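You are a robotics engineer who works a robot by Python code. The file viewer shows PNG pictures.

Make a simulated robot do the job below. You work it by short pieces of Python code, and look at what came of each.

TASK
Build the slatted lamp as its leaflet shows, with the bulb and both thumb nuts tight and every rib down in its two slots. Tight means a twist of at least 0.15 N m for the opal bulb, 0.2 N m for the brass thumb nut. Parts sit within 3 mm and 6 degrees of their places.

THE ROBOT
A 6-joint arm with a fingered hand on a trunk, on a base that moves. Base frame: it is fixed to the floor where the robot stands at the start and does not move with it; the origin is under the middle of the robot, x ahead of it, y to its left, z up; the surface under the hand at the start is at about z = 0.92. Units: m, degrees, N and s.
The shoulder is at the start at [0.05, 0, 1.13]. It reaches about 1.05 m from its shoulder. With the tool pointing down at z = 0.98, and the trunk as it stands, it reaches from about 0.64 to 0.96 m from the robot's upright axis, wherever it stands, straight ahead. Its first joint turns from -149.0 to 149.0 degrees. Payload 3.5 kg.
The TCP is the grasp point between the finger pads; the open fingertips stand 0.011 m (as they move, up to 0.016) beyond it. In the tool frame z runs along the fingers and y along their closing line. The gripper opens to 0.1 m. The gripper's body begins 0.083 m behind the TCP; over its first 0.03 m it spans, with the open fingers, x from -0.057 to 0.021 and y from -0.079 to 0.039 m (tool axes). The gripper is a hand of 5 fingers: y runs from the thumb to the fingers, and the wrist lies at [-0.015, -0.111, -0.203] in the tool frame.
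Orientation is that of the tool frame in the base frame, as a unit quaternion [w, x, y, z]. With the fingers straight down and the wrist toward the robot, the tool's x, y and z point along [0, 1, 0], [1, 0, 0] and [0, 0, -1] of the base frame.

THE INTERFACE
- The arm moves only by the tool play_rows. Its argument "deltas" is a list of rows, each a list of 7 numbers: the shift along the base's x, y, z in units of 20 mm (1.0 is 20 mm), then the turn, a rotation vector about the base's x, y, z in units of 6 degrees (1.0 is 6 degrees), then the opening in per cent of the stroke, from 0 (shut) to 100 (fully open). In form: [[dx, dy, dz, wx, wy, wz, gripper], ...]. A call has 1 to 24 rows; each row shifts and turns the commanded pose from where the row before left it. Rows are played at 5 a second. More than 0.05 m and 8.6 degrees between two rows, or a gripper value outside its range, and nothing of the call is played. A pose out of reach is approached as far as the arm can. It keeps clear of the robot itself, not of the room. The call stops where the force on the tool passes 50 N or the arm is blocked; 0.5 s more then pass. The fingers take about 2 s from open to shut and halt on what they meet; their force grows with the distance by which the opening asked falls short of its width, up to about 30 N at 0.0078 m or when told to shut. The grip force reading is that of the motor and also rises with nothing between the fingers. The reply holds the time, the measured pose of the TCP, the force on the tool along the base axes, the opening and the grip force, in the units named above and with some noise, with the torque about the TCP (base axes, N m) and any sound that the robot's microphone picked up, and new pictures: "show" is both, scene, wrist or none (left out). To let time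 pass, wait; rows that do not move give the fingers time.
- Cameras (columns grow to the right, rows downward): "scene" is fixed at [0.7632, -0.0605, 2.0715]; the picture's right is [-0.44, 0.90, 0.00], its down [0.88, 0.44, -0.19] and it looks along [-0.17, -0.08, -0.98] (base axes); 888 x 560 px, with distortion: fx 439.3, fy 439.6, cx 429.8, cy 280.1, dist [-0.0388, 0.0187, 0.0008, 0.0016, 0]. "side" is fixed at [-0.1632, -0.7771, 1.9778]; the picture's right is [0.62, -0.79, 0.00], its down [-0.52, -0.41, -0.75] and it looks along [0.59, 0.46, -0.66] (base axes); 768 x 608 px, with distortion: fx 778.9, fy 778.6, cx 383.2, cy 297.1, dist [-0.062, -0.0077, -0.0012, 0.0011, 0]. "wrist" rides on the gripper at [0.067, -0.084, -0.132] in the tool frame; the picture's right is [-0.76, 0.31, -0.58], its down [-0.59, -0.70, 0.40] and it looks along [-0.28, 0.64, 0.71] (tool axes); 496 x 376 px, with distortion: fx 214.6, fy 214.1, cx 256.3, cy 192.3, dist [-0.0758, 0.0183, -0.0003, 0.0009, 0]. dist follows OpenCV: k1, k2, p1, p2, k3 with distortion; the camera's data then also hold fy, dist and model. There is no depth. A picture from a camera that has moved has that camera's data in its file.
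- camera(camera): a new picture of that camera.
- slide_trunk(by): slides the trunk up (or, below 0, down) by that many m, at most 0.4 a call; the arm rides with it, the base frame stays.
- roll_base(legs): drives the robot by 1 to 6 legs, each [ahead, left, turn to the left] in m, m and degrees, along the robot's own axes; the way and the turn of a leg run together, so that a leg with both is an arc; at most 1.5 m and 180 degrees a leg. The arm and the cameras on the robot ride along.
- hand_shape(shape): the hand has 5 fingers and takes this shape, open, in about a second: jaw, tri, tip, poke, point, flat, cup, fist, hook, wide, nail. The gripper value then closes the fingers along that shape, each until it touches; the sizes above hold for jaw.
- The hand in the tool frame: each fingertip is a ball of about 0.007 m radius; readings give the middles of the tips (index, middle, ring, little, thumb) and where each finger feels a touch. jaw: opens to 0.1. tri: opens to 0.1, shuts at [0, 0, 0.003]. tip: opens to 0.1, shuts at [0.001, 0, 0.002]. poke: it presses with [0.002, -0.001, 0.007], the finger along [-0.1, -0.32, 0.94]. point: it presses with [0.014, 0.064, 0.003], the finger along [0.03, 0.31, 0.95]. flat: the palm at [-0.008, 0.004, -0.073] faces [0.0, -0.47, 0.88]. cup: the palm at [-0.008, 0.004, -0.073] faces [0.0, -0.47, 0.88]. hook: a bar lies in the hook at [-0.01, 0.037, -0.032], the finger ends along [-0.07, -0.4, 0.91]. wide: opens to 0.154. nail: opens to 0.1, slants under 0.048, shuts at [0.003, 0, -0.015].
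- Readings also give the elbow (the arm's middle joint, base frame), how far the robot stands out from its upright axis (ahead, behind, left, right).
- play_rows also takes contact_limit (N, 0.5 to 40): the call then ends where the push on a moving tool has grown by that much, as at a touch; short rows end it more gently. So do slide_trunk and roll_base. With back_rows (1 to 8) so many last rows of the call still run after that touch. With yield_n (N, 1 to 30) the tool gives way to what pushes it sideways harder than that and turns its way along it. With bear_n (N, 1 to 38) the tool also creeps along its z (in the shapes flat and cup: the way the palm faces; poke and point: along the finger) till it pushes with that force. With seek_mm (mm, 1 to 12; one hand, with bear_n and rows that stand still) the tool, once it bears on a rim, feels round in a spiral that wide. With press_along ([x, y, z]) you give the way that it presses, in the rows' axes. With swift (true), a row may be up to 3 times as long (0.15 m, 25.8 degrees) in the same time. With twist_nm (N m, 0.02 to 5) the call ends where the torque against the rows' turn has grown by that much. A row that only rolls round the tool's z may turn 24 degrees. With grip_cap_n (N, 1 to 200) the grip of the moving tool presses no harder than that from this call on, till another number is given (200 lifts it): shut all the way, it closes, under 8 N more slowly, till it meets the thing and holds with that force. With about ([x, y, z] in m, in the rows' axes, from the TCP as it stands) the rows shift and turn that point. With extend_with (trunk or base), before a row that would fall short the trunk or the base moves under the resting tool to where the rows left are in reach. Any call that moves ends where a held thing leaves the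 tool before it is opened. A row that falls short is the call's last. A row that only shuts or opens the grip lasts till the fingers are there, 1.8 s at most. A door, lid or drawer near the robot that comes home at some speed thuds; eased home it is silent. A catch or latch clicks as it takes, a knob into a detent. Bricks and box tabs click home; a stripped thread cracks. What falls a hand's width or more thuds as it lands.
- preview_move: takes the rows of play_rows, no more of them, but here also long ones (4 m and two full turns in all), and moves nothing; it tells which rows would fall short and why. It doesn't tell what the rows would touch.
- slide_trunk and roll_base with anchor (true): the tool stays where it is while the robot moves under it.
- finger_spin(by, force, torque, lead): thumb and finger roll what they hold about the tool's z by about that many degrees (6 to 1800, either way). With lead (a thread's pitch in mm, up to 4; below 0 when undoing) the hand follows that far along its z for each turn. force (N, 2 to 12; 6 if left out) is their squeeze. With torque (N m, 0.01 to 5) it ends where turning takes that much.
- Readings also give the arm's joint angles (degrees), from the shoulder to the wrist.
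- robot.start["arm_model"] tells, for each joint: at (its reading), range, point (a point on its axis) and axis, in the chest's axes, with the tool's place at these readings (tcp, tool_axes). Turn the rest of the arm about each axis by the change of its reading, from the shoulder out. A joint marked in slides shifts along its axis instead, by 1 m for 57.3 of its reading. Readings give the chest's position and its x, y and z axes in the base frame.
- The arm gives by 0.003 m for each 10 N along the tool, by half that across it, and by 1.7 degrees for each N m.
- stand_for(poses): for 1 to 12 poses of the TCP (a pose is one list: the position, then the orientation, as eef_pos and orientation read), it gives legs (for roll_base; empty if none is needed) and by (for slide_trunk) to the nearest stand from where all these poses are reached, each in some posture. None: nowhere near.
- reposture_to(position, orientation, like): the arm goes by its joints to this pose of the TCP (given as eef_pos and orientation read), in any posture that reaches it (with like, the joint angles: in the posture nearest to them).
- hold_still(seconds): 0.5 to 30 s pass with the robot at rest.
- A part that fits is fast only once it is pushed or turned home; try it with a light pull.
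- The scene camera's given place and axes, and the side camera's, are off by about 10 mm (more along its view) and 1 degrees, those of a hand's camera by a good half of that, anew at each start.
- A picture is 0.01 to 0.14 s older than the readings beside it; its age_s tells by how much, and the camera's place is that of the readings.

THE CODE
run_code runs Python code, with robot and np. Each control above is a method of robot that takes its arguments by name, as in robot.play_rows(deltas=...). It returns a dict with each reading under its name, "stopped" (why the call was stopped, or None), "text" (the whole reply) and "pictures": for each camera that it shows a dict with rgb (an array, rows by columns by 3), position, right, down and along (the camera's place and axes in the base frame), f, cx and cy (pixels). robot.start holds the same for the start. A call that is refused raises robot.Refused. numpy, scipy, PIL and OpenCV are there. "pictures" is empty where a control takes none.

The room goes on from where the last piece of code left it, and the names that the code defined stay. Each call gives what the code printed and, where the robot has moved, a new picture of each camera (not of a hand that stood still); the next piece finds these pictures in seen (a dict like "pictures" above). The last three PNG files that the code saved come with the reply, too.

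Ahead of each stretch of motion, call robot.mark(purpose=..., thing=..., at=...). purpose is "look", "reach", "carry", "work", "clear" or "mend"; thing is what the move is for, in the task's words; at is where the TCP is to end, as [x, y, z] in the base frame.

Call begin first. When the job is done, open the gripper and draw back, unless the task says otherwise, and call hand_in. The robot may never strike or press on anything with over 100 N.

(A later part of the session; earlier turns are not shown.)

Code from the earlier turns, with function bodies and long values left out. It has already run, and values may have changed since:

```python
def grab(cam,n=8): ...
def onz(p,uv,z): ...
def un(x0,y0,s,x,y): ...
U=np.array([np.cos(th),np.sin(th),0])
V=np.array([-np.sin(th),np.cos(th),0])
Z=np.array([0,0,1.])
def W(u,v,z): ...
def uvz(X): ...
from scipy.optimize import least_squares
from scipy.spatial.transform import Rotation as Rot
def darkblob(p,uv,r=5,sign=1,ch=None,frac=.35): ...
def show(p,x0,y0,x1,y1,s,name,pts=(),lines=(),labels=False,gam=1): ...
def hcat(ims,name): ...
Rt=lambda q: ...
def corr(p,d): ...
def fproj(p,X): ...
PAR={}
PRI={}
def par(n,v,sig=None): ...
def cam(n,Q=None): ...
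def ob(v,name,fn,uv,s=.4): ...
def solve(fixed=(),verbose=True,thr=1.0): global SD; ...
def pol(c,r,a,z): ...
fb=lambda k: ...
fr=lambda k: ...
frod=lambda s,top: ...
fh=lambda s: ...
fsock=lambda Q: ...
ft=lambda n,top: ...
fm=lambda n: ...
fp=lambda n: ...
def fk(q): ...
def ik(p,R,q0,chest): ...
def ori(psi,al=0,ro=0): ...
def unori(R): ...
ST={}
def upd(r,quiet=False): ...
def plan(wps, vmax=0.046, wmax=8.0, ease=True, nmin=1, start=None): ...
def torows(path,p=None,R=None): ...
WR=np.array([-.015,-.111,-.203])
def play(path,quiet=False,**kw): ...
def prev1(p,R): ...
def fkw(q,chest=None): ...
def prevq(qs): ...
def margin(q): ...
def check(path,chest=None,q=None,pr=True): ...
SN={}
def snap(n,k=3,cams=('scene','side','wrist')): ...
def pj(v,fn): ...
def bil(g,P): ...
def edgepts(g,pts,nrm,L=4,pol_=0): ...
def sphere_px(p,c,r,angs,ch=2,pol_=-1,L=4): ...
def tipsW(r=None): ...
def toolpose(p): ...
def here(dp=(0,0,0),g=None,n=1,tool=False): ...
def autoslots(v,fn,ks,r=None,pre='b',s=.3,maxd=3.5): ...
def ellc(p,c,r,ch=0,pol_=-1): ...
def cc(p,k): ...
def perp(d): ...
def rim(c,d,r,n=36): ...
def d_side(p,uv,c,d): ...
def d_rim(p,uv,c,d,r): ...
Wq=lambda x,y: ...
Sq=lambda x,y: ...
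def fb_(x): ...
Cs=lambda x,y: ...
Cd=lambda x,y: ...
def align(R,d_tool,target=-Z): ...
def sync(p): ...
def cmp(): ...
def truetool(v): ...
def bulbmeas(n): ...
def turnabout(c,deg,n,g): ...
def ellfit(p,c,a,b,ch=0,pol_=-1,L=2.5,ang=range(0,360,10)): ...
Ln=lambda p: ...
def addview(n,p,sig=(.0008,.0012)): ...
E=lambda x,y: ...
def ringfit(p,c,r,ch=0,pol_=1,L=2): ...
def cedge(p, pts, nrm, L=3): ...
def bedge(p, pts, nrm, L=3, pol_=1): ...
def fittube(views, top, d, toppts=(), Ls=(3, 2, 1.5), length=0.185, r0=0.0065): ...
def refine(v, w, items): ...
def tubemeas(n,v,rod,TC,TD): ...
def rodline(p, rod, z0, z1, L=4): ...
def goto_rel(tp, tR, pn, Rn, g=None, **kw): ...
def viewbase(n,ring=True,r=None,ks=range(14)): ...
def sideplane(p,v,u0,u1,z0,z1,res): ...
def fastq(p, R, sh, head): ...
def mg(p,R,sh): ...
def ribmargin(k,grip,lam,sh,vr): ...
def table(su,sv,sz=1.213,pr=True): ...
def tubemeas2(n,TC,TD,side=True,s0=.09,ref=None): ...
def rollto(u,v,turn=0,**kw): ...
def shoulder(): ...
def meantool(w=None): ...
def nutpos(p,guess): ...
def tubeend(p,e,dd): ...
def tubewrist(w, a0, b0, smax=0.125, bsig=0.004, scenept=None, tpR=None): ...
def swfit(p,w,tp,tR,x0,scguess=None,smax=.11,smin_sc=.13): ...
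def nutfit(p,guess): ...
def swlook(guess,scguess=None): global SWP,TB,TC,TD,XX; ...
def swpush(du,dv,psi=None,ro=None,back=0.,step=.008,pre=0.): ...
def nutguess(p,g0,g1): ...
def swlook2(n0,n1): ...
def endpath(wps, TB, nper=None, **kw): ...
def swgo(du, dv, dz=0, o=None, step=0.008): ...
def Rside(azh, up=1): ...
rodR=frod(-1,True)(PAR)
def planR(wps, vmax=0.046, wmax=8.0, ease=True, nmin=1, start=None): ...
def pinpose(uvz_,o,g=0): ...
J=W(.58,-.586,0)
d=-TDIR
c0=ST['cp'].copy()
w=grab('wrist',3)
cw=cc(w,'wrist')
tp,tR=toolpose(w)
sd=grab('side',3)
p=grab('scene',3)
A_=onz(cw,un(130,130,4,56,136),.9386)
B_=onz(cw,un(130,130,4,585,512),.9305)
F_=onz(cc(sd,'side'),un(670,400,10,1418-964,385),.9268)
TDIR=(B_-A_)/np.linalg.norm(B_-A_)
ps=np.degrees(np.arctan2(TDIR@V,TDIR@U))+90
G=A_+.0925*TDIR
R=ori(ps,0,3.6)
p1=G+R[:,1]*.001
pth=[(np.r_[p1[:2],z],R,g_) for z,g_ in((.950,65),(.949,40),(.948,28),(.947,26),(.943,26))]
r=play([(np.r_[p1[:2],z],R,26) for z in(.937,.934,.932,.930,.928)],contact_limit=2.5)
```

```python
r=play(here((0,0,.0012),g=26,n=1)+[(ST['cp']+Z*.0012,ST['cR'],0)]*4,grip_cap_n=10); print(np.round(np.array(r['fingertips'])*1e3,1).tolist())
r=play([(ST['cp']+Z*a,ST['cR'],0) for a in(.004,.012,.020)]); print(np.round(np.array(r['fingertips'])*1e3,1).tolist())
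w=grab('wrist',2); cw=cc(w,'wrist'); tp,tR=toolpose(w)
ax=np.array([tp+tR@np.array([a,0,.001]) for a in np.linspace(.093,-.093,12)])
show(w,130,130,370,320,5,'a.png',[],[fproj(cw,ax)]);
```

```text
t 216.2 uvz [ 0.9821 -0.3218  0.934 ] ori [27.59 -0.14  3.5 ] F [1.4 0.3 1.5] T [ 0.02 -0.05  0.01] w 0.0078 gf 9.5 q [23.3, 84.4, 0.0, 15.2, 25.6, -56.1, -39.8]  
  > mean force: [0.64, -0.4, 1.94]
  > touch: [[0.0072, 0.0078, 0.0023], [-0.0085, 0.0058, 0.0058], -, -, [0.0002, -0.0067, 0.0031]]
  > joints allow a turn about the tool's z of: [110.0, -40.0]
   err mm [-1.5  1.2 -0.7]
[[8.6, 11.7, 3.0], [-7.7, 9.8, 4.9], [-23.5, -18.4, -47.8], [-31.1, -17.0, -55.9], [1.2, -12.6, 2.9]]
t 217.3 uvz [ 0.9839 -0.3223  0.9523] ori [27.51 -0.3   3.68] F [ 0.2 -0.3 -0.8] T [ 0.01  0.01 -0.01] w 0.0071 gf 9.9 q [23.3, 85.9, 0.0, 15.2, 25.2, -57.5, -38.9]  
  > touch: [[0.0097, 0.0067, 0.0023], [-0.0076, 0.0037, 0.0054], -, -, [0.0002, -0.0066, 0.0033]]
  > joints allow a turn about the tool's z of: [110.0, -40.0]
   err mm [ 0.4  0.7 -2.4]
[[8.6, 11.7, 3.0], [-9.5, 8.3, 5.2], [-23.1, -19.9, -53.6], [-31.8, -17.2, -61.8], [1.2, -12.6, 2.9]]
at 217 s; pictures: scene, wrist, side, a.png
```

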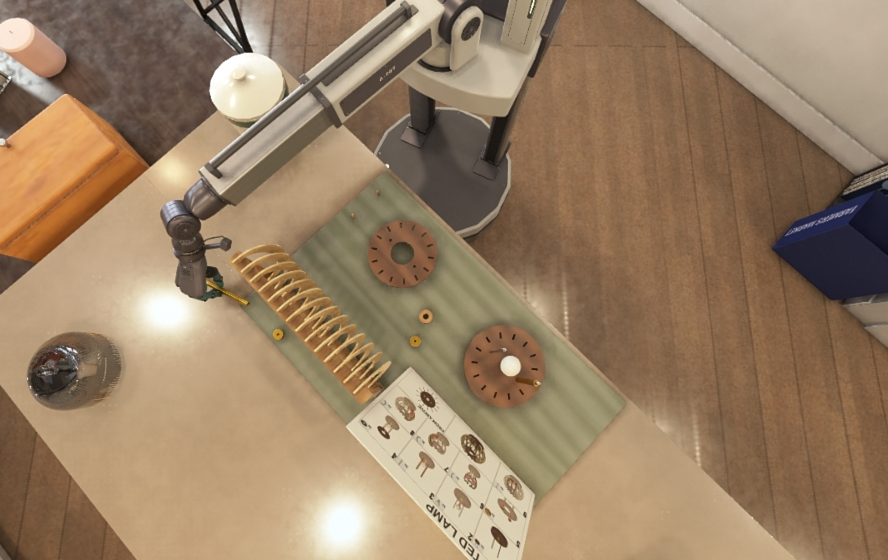

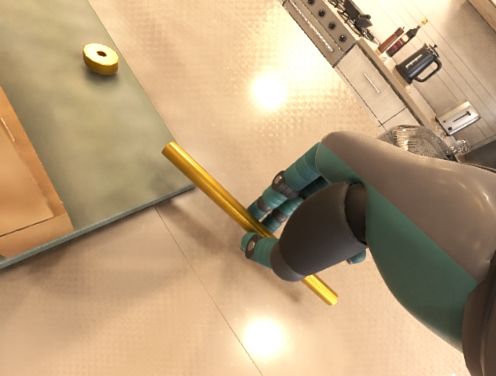

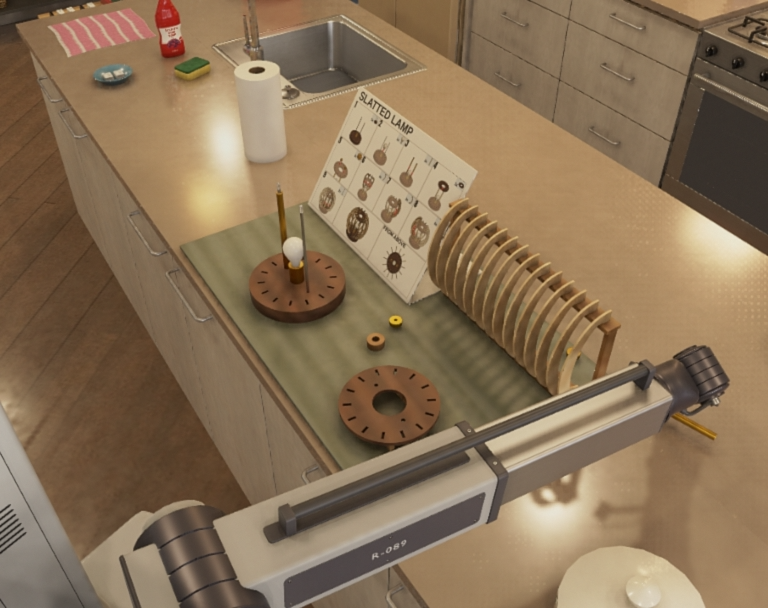

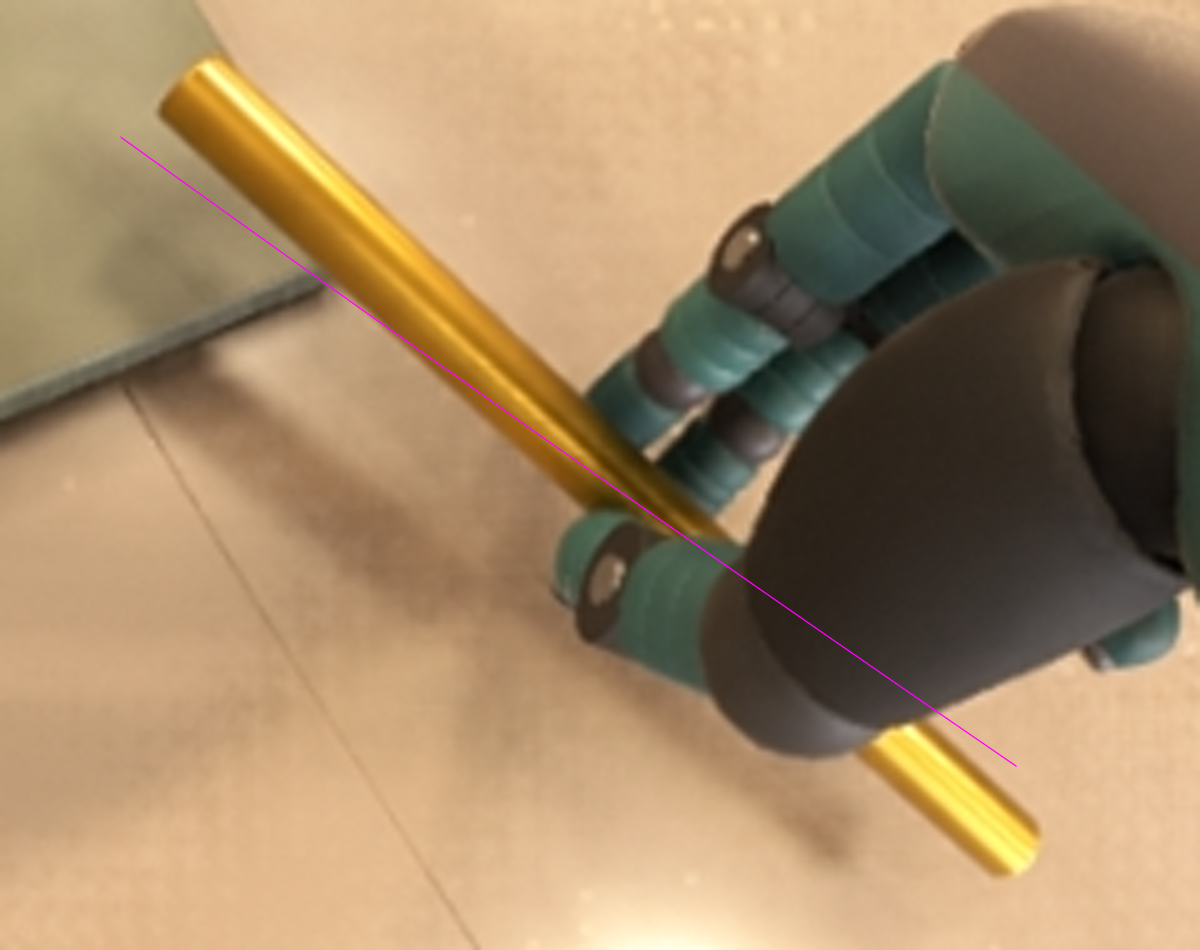

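```python
r=upd(robot.hold_still(seconds=1.5)); print(np.round(np.array(r['fingertips'])*1e3,1).tolist())
w2=grab('wrist',1); hcat([show(w,150,130,350,315,4,None),show(w2,150,130,350,315,4,None)],'a.png')
```

```text
t 218.8 uvz [ 0.9834 -0.3218  0.9535] ori [27.51 -0.3   3.68] F [ 0.6  0.5 -1.5] T [0.   0.   0.03] w 0.0073 gf 9.6 q [23.3, 85.9, 0.0, 15.1, 25.2, -57.5, -38.9]  
  > mean force: [-0.03, -0.02, -0.9]
  > touch: [[0.009, 0.0065, 0.0021], [-0.0072, 0.0043, 0.0047], -, -, [-0.0005, -0.0069, 0.0028]]
[[8.6, 11.7, 3.0], [-9.5, 8.3, 5.2], [-23.4, -18.8, -55.8], [-31.8, -17.2, -61.8], [1.2, -12.6, 2.9]]
at 219 s; pictures: scene, wrist, side, a.png
```

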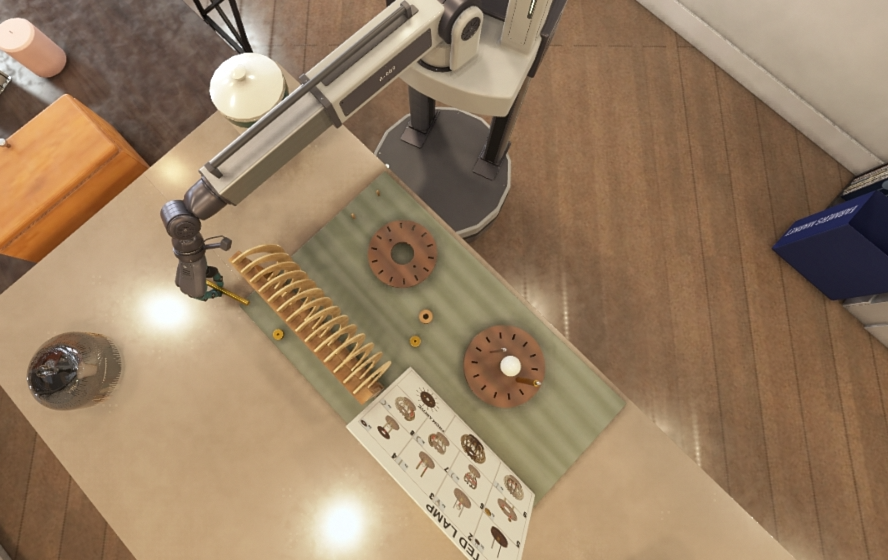

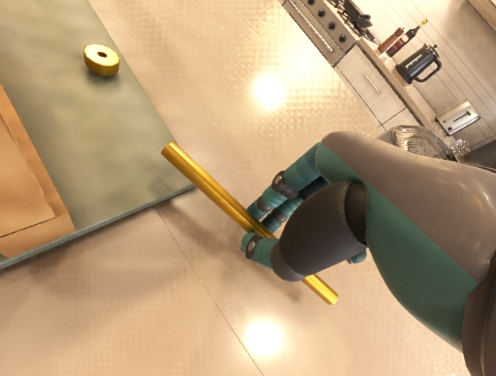

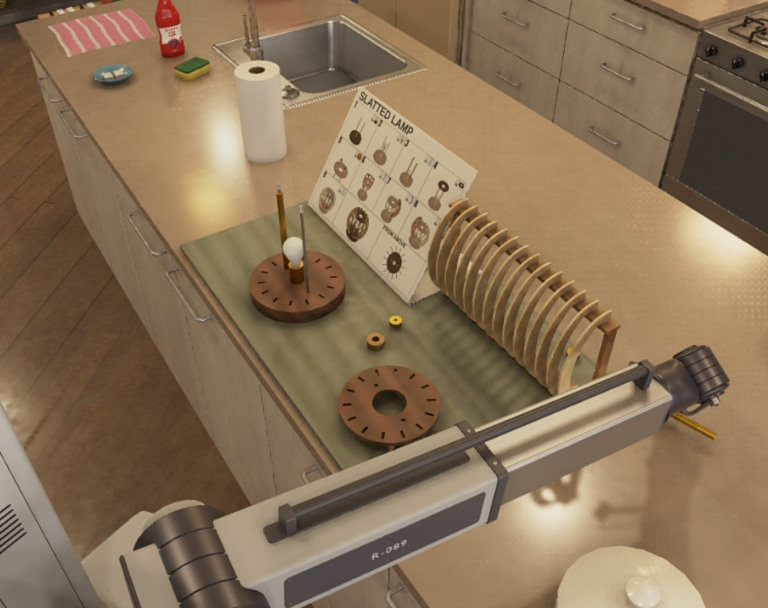

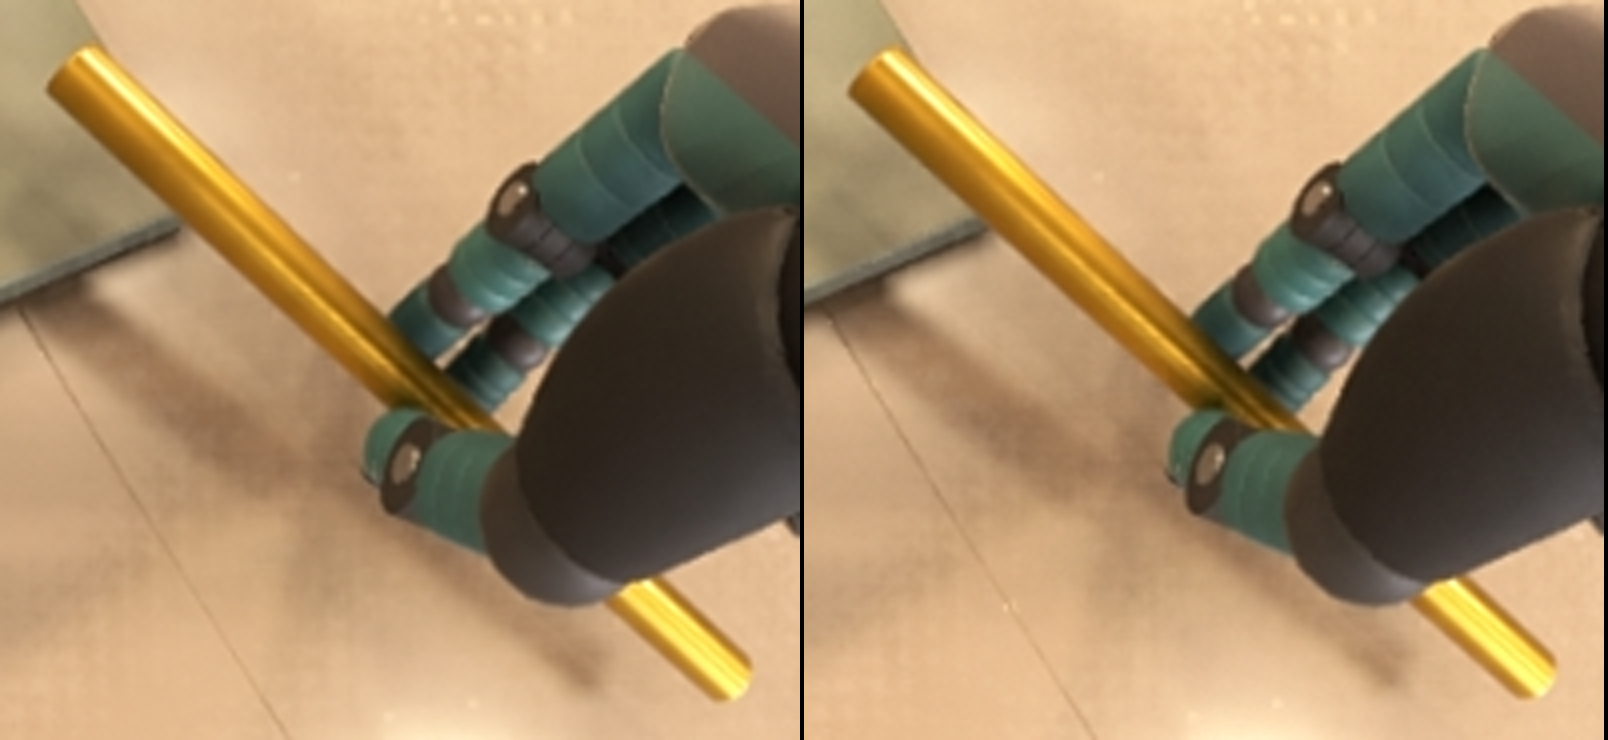

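```python
TL=.1865
def sidefit(w,x0,extra=None,Ls=(5,3,2,1.5),prior=(-.0007,.0022)):
    # tube in the tool frame: x=(cx,cy,cz,dy,dz); dir=(1,dy,dz) points to the top end
    cw=cc(w,'wrist'); tp,tR=toolpose(w); ct=dict(cw); ct['position']=tR.T@(cw['position']-tp)
    for k in('right','down','along'): ct[k]=tR.T@cw[k]
    x=np.array(x0,float)
    def un_(x): d=np.array([1,x[3],x[4]]); return x[:3],d/np.linalg.norm(d)
    ss=np.r_[np.linspace(.022,.088,20),np.linspace(-.088,-.07,5)]
    def model(x,P0=ct['position'],ss=ss,ends=(1,-1)):
        c,d=un_(x); n=np.cross(d,c-P0); n/=np.linalg.norm(n); Cc=c+np.outer(ss,d); X=[Cc+.0061*n,Cc-.0061*n]; X0=[Cc,Cc]
        for sg in ends:
            e=c+sg*TL/2*d; vv=e-P0; a=vv-d*(vv@d); a/=np.linalg.norm(a); face=np.sign(vv@d*sg); an=np.radians(np.linspace(-45,45,5))
            X.append(e-face*.0061*(np.outer(np.cos(an),a)+np.outer(np.sin(an),n))); X0.append(np.tile(e-sg*d*.02,(5,1)))
        return np.vstack(X),np.vstack(X0)
    for L in Ls:
        X,X0=model(x); q=fproj(ct,X); nn=q-fproj(ct,X0); c,d=un_(x); tt=np.diff(fproj(ct,np.array([c,c+d*.05])),axis=0)[0]; tt/=np.linalg.norm(tt); m=2*len(ss)
        nn[:m]-=np.outer(nn[:m]@tt,tt); nn/=np.linalg.norm(nn,axis=1)[:,None]; E_,st=cedge(ct,q,nn,L) if 0 else bedge(ct,q,nn,L); ok=st>5
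        def f(x):
            r=list(((fproj(ct,model(x)[0])-E_)*nn).sum(1)[ok]/.35)+list((x[1:3]-prior)/.0007)
            if extra: r+=list(extra(x))
            return np.array(r)
        s=least_squares(f,x,x_scale=1e-3,loss='soft_l1'); x=s.x
    return x,E_[ok],ct,np.sqrt(np.mean(s.fun**2))
for ww in(w,w2):
    x,E_,ct,rms=sidefit(ww,[0,-.0005,.002,.13,-.03]); print((x[:3]*1e3).round(2),x[3:].round(4),rms.round(2),len(E_))
XS=x; show(w2,150,130,350,315,5,'a.png',E_);
```

```text
[-2.12 -2.22 -1.52] [ 0.1228 -0.0465] 1.02 60
[-2.   -2.26 -1.54] [ 0.1164 -0.0452] 0.96 60
at 219 s; pictures: a.png
```

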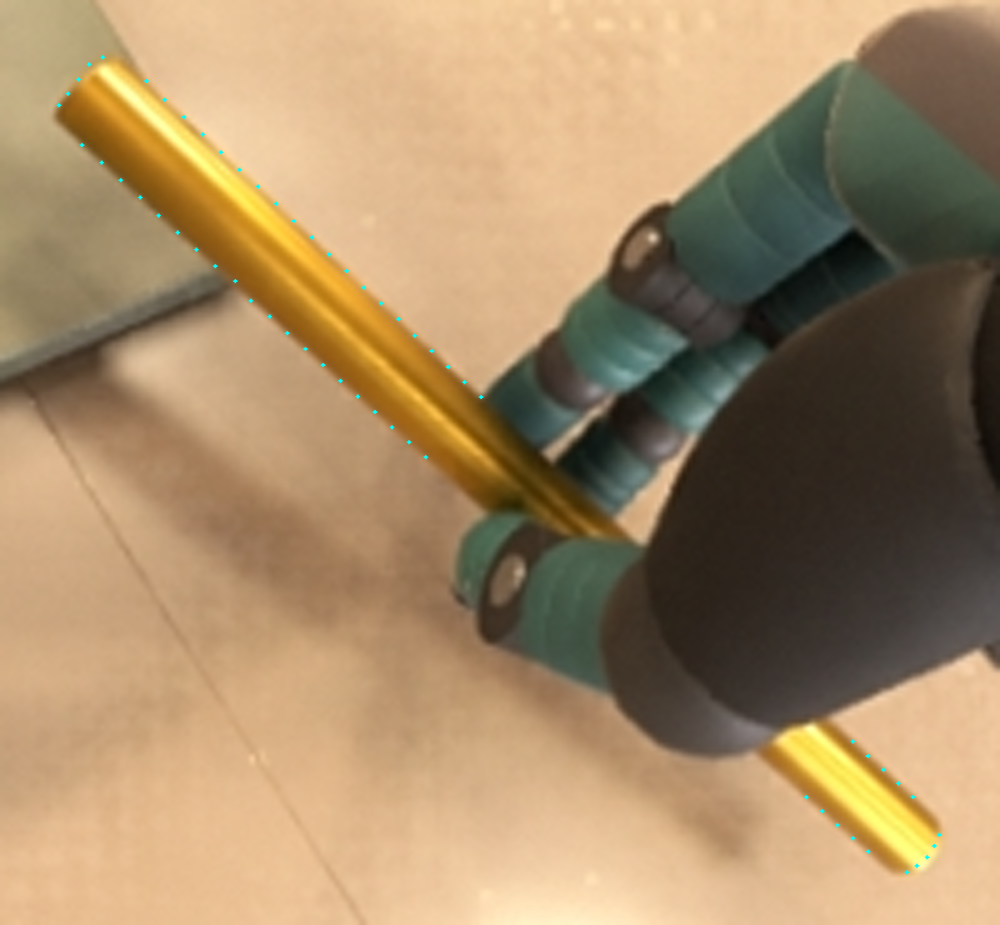

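```python
def tubeT(x): d=np.array([1,x[3],x[4]]); d/=np.linalg.norm(d); return x[:3],d
cT,dT=tubeT(XS); cT=cT+[0,.001,.002]
Rf=align(Rside(120),dT,Z); bot=cT-dT*.094; pf=rodR+Z*.015-Rf@bot
wps=[(W(.988,-.345,1.0),ori(27,0,15),0),(W(.952,-.36,1.09),ori(26,0,36),0),(W(.86,-.33,1.2),ori(26,0,57),0),(W(.73,-.15,1.29),Rot.from_rotvec(.5*Rot.from_matrix(Rf@ori(28,0,66).T).as_rotvec()).as_matrix()@ori(28,0,66),0),(pf+Z*.008-V*.06,Rf,0),(pf,Rf,0)]
pth=planR(wps,vmax=.042,wmax=7.5); m,Q=check(pth,pr=False); print(m,len(pth),Q[-1].round(0),uvz(pf))
sh=shoulder()
for p,R,g_ in pth[:14:2]:
    w_=p+R@WR; t=np.linspace(0,1,50)[:,None]; L=sh+t*(w_-sh); d=np.linalg.norm((L-J)[:,:2],axis=1); k=d.argmin(); print('jar',d[k].round(3),L[k,2].round(3),uvz(p+R@(cT+dT*.094)).round(3),uvz(p+R@bot).round(3),uvz(p+R@np.array([.067,-.084,-.132])).round(3))
print(robot.preview_move(deltas=torows(pth[:24]))['text'][:60])
```

```text
10.316089985538994 26 [-21.  95.   0.   7.  87. -43.  -2.] [0.6144 0.2777 1.2803]
jar 0.198 1.186 [ 0.954 -0.25   0.988] [ 1.019 -0.423  0.954] [ 0.89  -0.33   1.112]
jar 0.166 1.211 [ 0.952 -0.271  1.069] [ 1.008 -0.432  0.99 ] [ 0.9   -0.377  1.178]
jar 0.135 1.233 [ 0.927 -0.293  1.153] [ 0.97  -0.432  1.034] [ 0.885 -0.421  1.241]
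jar 0.119 1.254 [ 0.884 -0.296  1.231] [ 0.914 -0.409  1.084] [ 0.849 -0.438  1.296]
jar 0.12 1.271 [ 0.836 -0.277  1.293] [ 0.856 -0.364  1.128] [ 0.806 -0.428  1.337]
jar 0.141 1.284 [ 0.791 -0.236  1.339] [ 0.805 -0.301  1.163] [ 0.765 -0.393  1.364]
jar 0.178 1.293 [ 0.749 -0.182  1.37 ] [ 0.759 -0.229  1.188] [ 0.729 -0.341  1.38 ]
every row is in reach
fingertips at the last pose, as now be
at 219 s; pictures: scene, wrist, side
```

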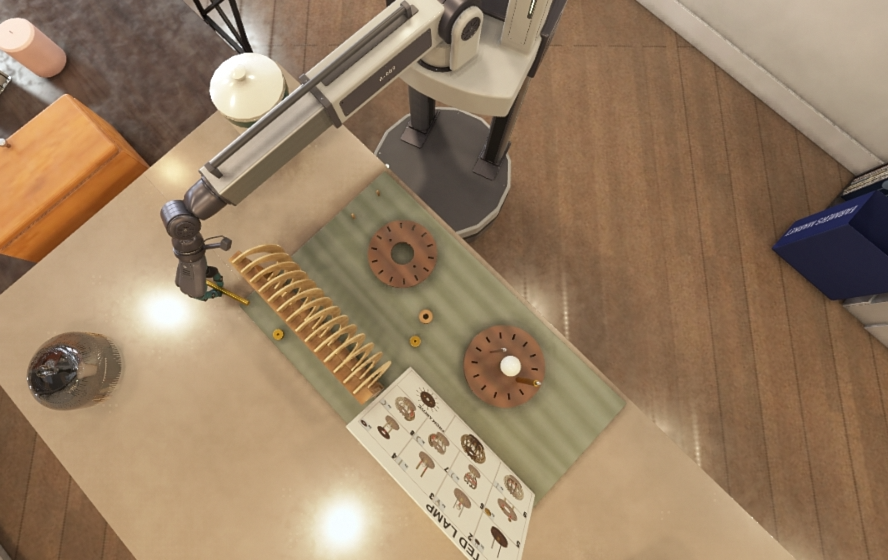

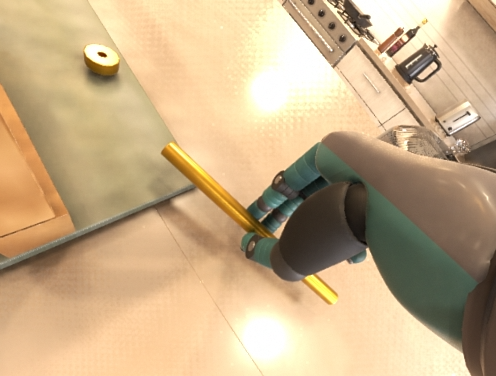

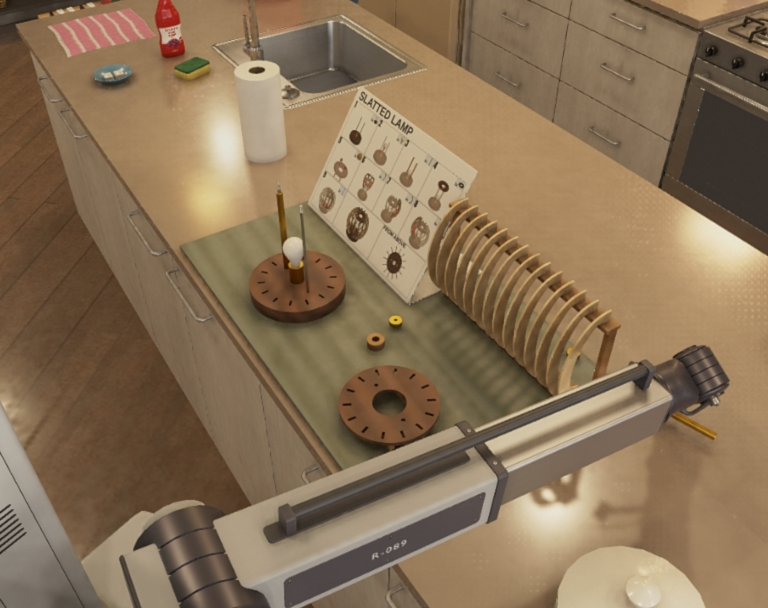

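```python
pth=planR(wps,vmax=.046,wmax=8); print(len(pth))
robot.mark(purpose='carry',thing='tube',at=(pf-Z*.222).tolist())
r=play(pth); print(np.round(np.array(r['fingertips'])*1e3,1).tolist())
s=snap('h1',3); q2=fproj(cc(s['side'],'side'),rodR)[0]
hcat([show(s['wrist'],150,130,420,376,4,None),show(s['side'],q2[0]-40,q2[1]-120,q2[0]+40,q2[1]+40,6,None)],'a.png')
```

```text
24
t 224.6 uvz [0.6127 0.2793 1.2791] ori [97.28 67.18 82.86] F [-0.   0.3 -1. ] T [ 0.01  0.04 -0.04] w 0.0055 gf 10.0 q [-20.9, 95.0, 0.0, 7.3, 87.1, -43.5, -1.3]  
  > touch: [[0.0077, 0.0054, 0.0015], [-0.0066, 0.0038, 0.0037], -, -, [0.0, -0.0079, 0.0029]]
  > joints allow a turn about the tool's z of: [140.0, -140.0]
   err mm [-1.7  1.6 -1.2]
[[7.5, 10.0, 2.8], [-7.8, 8.4, 3.5], [-23.4, -18.8, -55.8], [-31.8, -17.2, -61.8], [-0.5, -13.0, 2.9]]
at 225 s; pictures: scene, wrist, side, a.png
```

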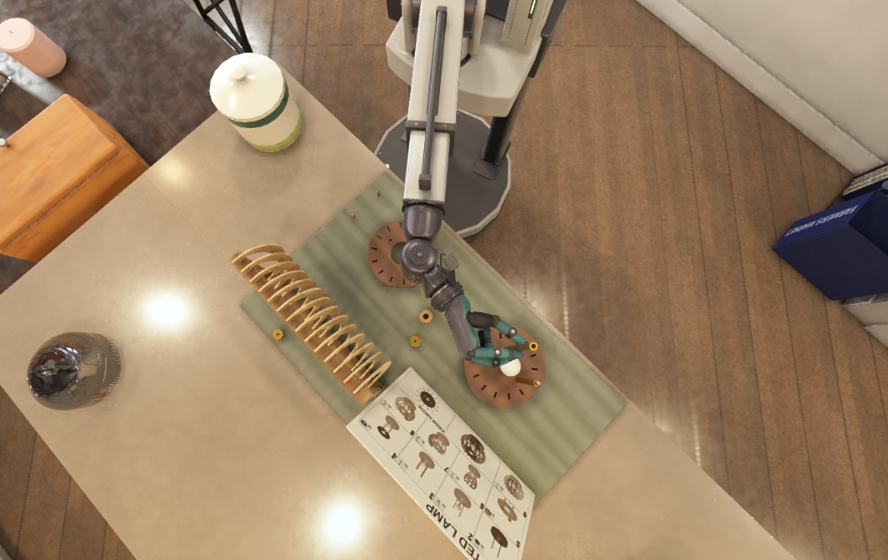

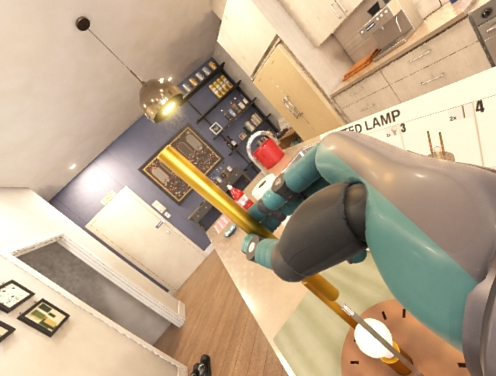

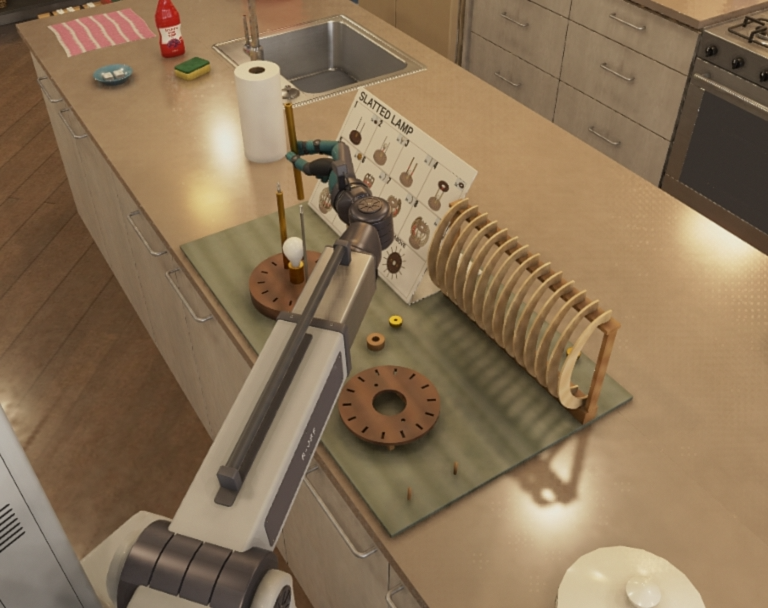

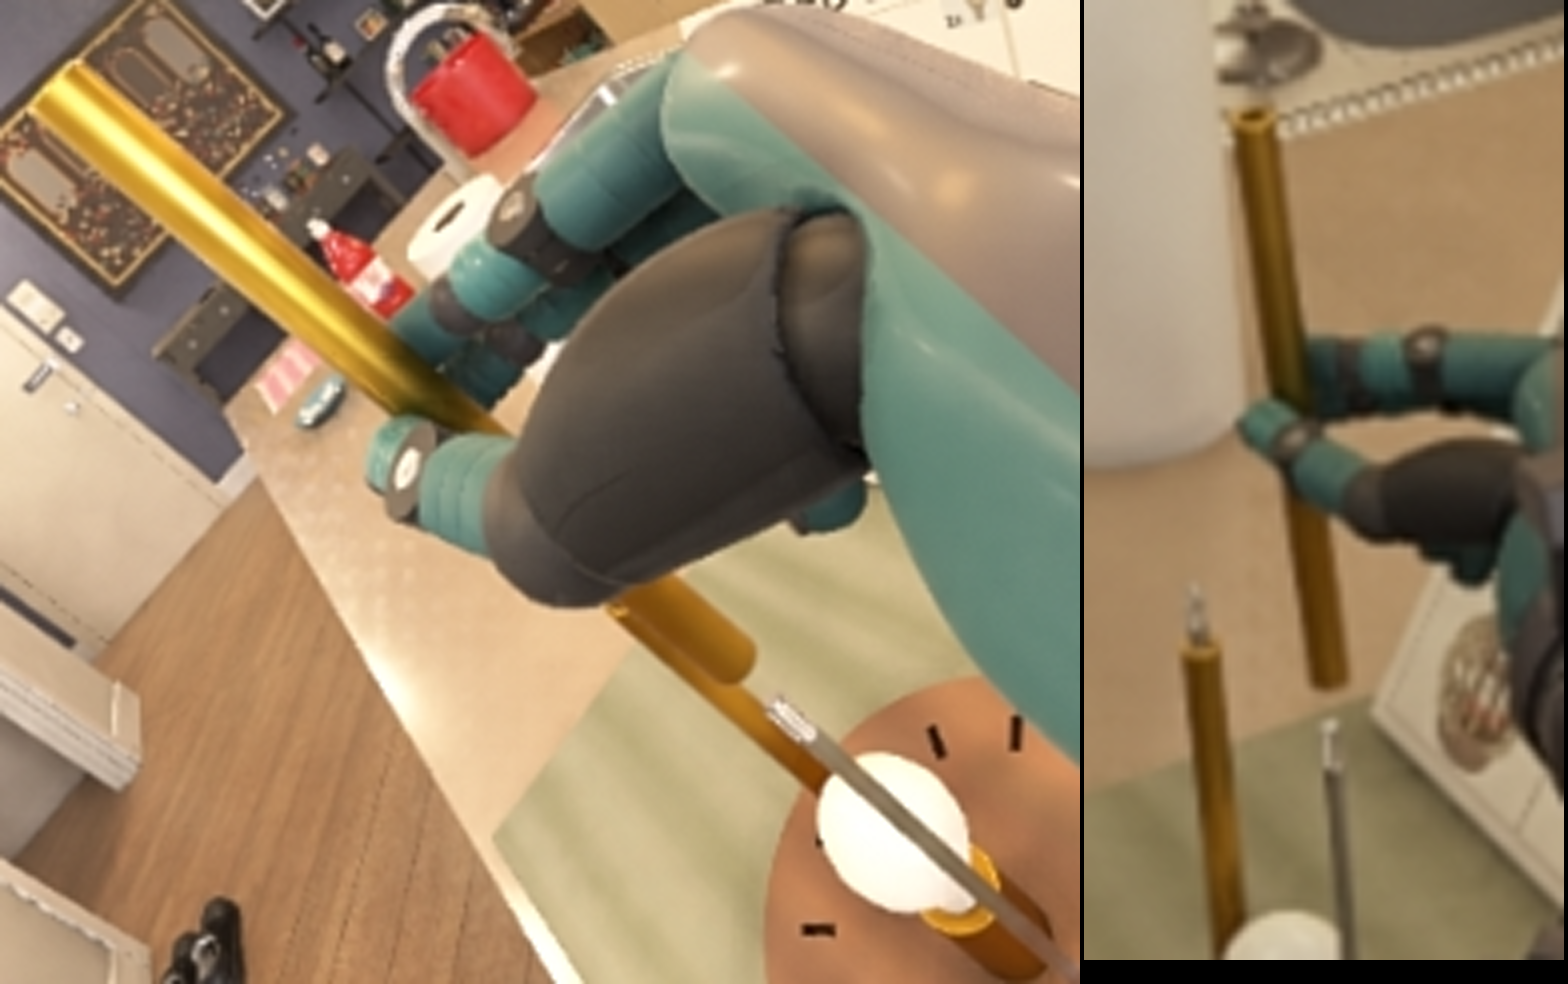

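```python
def rodedges(c,rod,z0,z1,r=.003,n_=12,L=2.5):
    Cc=np.array([rod-Z*a for a in np.linspace(z0,z1,n_)]); n=np.cross(Z,rod-c['position']); n/=np.linalg.norm(n); out=[]
    for sg in(1,-1):
        q=fproj(c,Cc+sg*r*n); nn=q-fproj(c,Cc); tt=q[-1]-q[0]; tt/=np.linalg.norm(tt); nn-=np.outer(nn@tt,tt); nn/=np.linalg.norm(nn,axis=1)[:,None]; out.append(cedge(c,q,nn,L)[0])
    return Cc,(out[0]+out[1])/2,out
def viewrod(name,rod,ks=range(14),z0=.025,z1=.15):
    w=SN[name]['wrist']; addview(name,w,sig=(.001,.002)); c0=cam(name); it=[]
    for k in ks:
        X=fb(k)(PAR); q=fproj(c0,X)[0]
        if not(9<q[0]<485 and 9<q[1]<365): continue
        try: b=darkblob(w,q,6,frac=.4)
        except Exception: continue
        if np.linalg.norm(b-q)<3: it.append((k,X,b,b-q))
    print([(a[0],a[3].round(1).tolist()) for a in it]); return it
it=viewrod('h1',rodR); cw=cam('h1'); cs=cc(SN['h1']['side'],'side')
Cc,mid,ee=rodedges(cw,rodR,.025,.15); print((mid-fproj(cw,Cc)).round(1).tolist())
Cs,mids,es=rodedges(cs,rodR,.025,.09); print((mids-fproj(cs,Cs)).round(1).tolist())
q=fproj(cw,rodR)[0]; q2=fproj(cs,rodR)[0]
hcat([show(cw,q[0]-35,q[1]-35,q[0]+80,q[1]+70,9,None,np.vstack(ee+[q]+[a[2] for a in it]),[fproj(cw,rim(rodR,Z,.003))]),show(cs,q2[0]-12,q2[1]-25,q2[0]+14,q2[1]+35,15,None,np.vstack(es+[q2]))],'a.png')
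```

```text
[(1, [0.4, 0.7]), (2, [0.3, 0.7]), (3, [-1.6, 1.7]), (5, [0.2, 0.8]), (12, [-2.1, 0.8])]
[[-0.4, 0.5], [-0.3, 0.4], [-0.3, 0.3], [-0.4, 0.4], [-0.3, 0.3], [-0.3, 0.4], [-0.4, 0.4], [0.4, -0.4], [-0.5, 0.5], [-0.3, 0.4], [0.2, -0.2], [-0.6, 0.6]]
[[-0.3, 0.0], [-0.0, -0.0], [-0.0, -0.0], [-0.1, 0.0], [-0.1, 0.0], [-0.0, -0.0], [0.0, -0.0], [0.1, -0.0], [-0.1, 0.0], [-0.1, 0.0], [-0.1, 0.0], [0.0, -0.0]]
at 225 s; pictures: a.png
```

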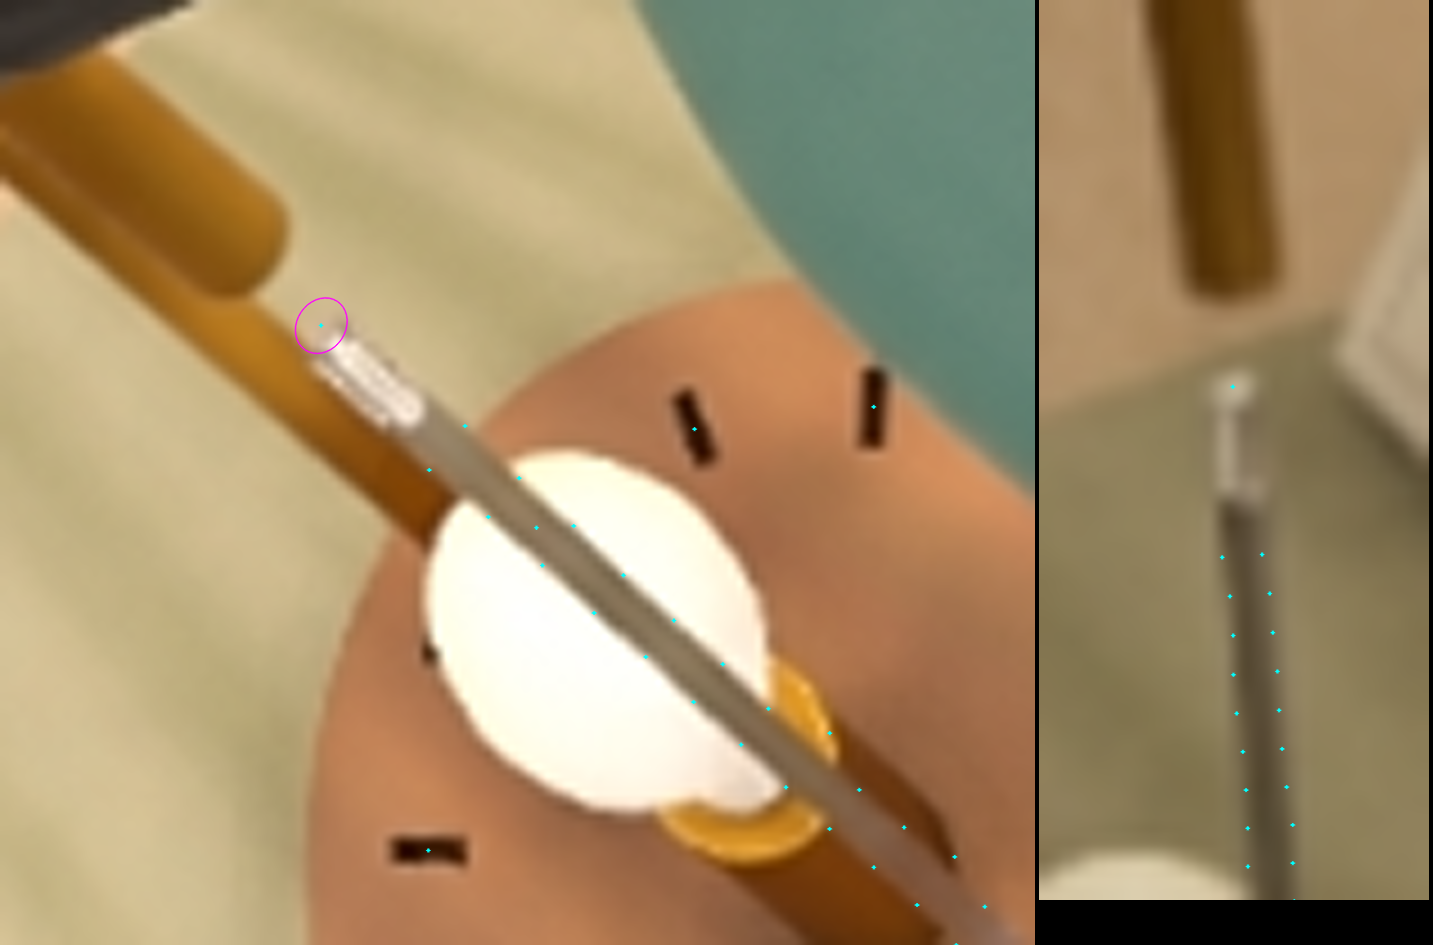

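```python
def refrod(name,rod,it,z0=.025,z1=.10):
    w=SN[name]['wrist']; c0=cam(name); Cc,mid,_=rodedges(c0,rod,z0,z1); q=fproj(c0,Cc); tt=q[-1]-q[0]; nn=np.array([-tt[1],tt[0]])/np.linalg.norm(tt)
    X=np.array([a[1] for a in it]); b=np.array([a[2] for a in it])
    def f(d):
        c=corr(w,PAR['wrist']+d); return np.r_[((fproj(c,X)-b)/.25).ravel(),(fproj(c,Cc)-mid)@nn/.3,d/PRI['d_'+name][1]]
    s=least_squares(f,np.zeros(6),x_scale=1e-3,loss='soft_l1',f_scale=1.5); PAR['d_'+name]=s.x; print('view delta',(s.x*1e3).round(1),'rms',np.sqrt(np.mean(s.fun**2)).round(2)); return cam(name)
def tubefit3(views,c0,d0,Ls=(4,2.5,1.5),tops=()):
    # views: (cam, s-list for +side, s-list for -side, ends); x: centre, tilt, radius, length
    x=np.r_[c0,d0[0]/d0[2],d0[1]/d0[2],.0061,.187]
    def un_(x): d=np.array([x[3],x[4],1]); return x[:3],d/np.linalg.norm(d),x[5],x[6]
    def model(x,vw):
        p,sp,sm,ends=vw; c,d,r,Ln=un_(x); P0=p['position']; n=np.cross(d,c-P0); n/=np.linalg.norm(n); X=[];X0=[]
        for sg,ss in((1,sp),(-1,sm)):
            Cc=c+np.outer(ss,d); X.append(Cc+sg*r*n); X0.append(Cc)
        m=len(sp)+len(sm)
        for sg in ends:
            e=c+sg*Ln/2*d; vv=e-P0; a=vv-d*(vv@d); a/=np.linalg.norm(a); face=np.sign(vv@d*sg); an=np.radians(np.linspace(-35,35,5))
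            X.append(e-face*r*(np.outer(np.cos(an),a)+np.outer(np.sin(an),n))); X0.append(np.tile(e-sg*d*.02,(5,1)))
        return np.vstack(X),np.vstack(X0),m
    for L in Ls:
        D=[]
        for vw in views:
            p=vw[0]; X,X0,m=model(x,vw); q=fproj(p,X); nn=q-fproj(p,X0); c,d,_,_=un_(x); tt=np.diff(fproj(p,np.array([c,c+d*.05])),axis=0)[0]; tt/=np.linalg.norm(tt)
            nn[:m]-=np.outer(nn[:m]@tt,tt); nn/=np.linalg.norm(nn,axis=1)[:,None]; E_,st=cedge(p,q,nn,L); D.append((E_,nn,st>5,m))
        def f(x):
            r=[(x[5]-.0061)/.0002,(x[6]-.187)/.0015]
            for i,(vw,(E_,nn,ok,m)) in enumerate(zip(views,D)):
                e=((fproj(vw[0],model(x,vw)[0])-E_)*nn).sum(1)+x[7+i]; e[:m]/=.35; e[m:]/=.6; r+=list(e[ok])+[x[7+i]/.3]
            c,d,_,Ln=un_(x)
            for p,q,sg in tops: r+=list((fproj(p,c+d*Ln/2)[0]-q)/sg)
            return np.array(r)
        if len(x)==7: x=np.r_[x,np.zeros(len(views))]
        s=least_squares(f,x,x_scale=np.r_[[1e-3]*7,[1]*len(views)],loss='soft_l1'); x=s.x
    c,d,r,Ln=un_(x); cov=np.linalg.pinv(s.jac.T@s.jac); Jb=np.zeros((2,len(x))); Jb[0,0]=Jb[1,1]=1; Jb[0,3]=Jb[1,4]=-Ln/2; Jb=np.array([U[:2],V[:2]])@Jb
    print('rms %.2f r %.4f L %.4f bias'%(np.sqrt(np.mean(s.fun**2)),r,Ln),x[7:].round(2),'sd mm',np.sqrt(np.diag(Jb@cov@Jb.T)).round(5)*1e3); return c,d,Ln,[a[0][a[2]] for a in D]
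def hovermeas(name,rod,cT,dT,useslots=(1,2,5,0,13,4,6),scene=True):
    s=SN[name]; it=[a for a in viewrod(name,rod) if a[0] in useslots]; cw=refrod(name,rod,it); cs=cc(s['side'],'side'); tp,tR=truetool(name); csn=dict(cc(s['scene'],'scene'))
    c,d=tp+tR@cT,tR@dT; up=np.linspace(.025,.086,14); lo=np.linspace(-.088,-.071,5); lo2=np.linspace(-.088,-.048,10)
    tq=darkblob(s['scene'],fproj(csn,c+d*.0935)[0],3,ch=0)
    c,d,Ln,E_=tubefit3([(cw,np.r_[up,lo],up,(1,-1)) if SIDEW>0 else (cw,up,np.r_[up,lo],(1,-1)),(cs,np.r_[up,lo2],np.r_[up,lo2],(1,-1))],c,d,tops=[(csn,tq,.8)] if scene else [])
    e=c-d*Ln/2; print('centre in tool',(tR.T@(c-tp)*1e3).round(1),'dir',(tR.T@d).round(3),'tilt uv deg',np.degrees(uvz(d)[:2]).round(2),'end-rod mm',(uvz(e-rod)*1e3).round(2),'scene res',(fproj(csn,c+d*Ln/2)[0]-tq).round(2))
    q2=fproj(cs,rod)[0]; ax=np.array([rod-Z*.03,rod+Z*.2])
    hcat([show(cw,150,135,375,330,5,None,E_[0],[fproj(cw,rim(e,d,.0061)),fproj(cw,rim(rod,Z,.003))]),show(cs,q2[0]-25,q2[1]-115,q2[0]+15,q2[1]+15,8,None,E_[1],[fproj(cs,ax)]),show(csn,tq[0]-20,tq[1]-12,tq[0]+12,tq[1]+12,10,None,[tq,fproj(csn,c+d*Ln/2)[0]])],'a.png')
    return tR.T@(c-tp),tR.T@d,Ln,tp,tR
n_=np.cross(Z,rodR-cw['position']); SIDEW=np.sign(n_@U); print(SIDEW)
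cT,dT,Ln,tp,tR=hovermeas('h1',rodR,cT,dT)
```

```text
-1.0
[(1, [0.4, 0.7]), (2, [0.3, 0.7]), (3, [-1.6, 1.7]), (5, [0.2, 0.8]), (12, [-2.1, 0.8])]
view delta [ 0.1 -0.4  0.5 -0.8  0.5  0.2] rms 0.25
rms 0.57 r 0.0063 L 0.1846 bias [ 0.19 -0.1 ] sd mm [0.23 0.68]
centre in tool [-0.9 -1.5  0. ] dir [0.994 0.108 0.003] tilt uv deg [-1.82  2.33] end-rod mm [ 0.45 -1.31 17.98] scene res [-0.5  -0.75]
at 225 s; pictures: a.png
```

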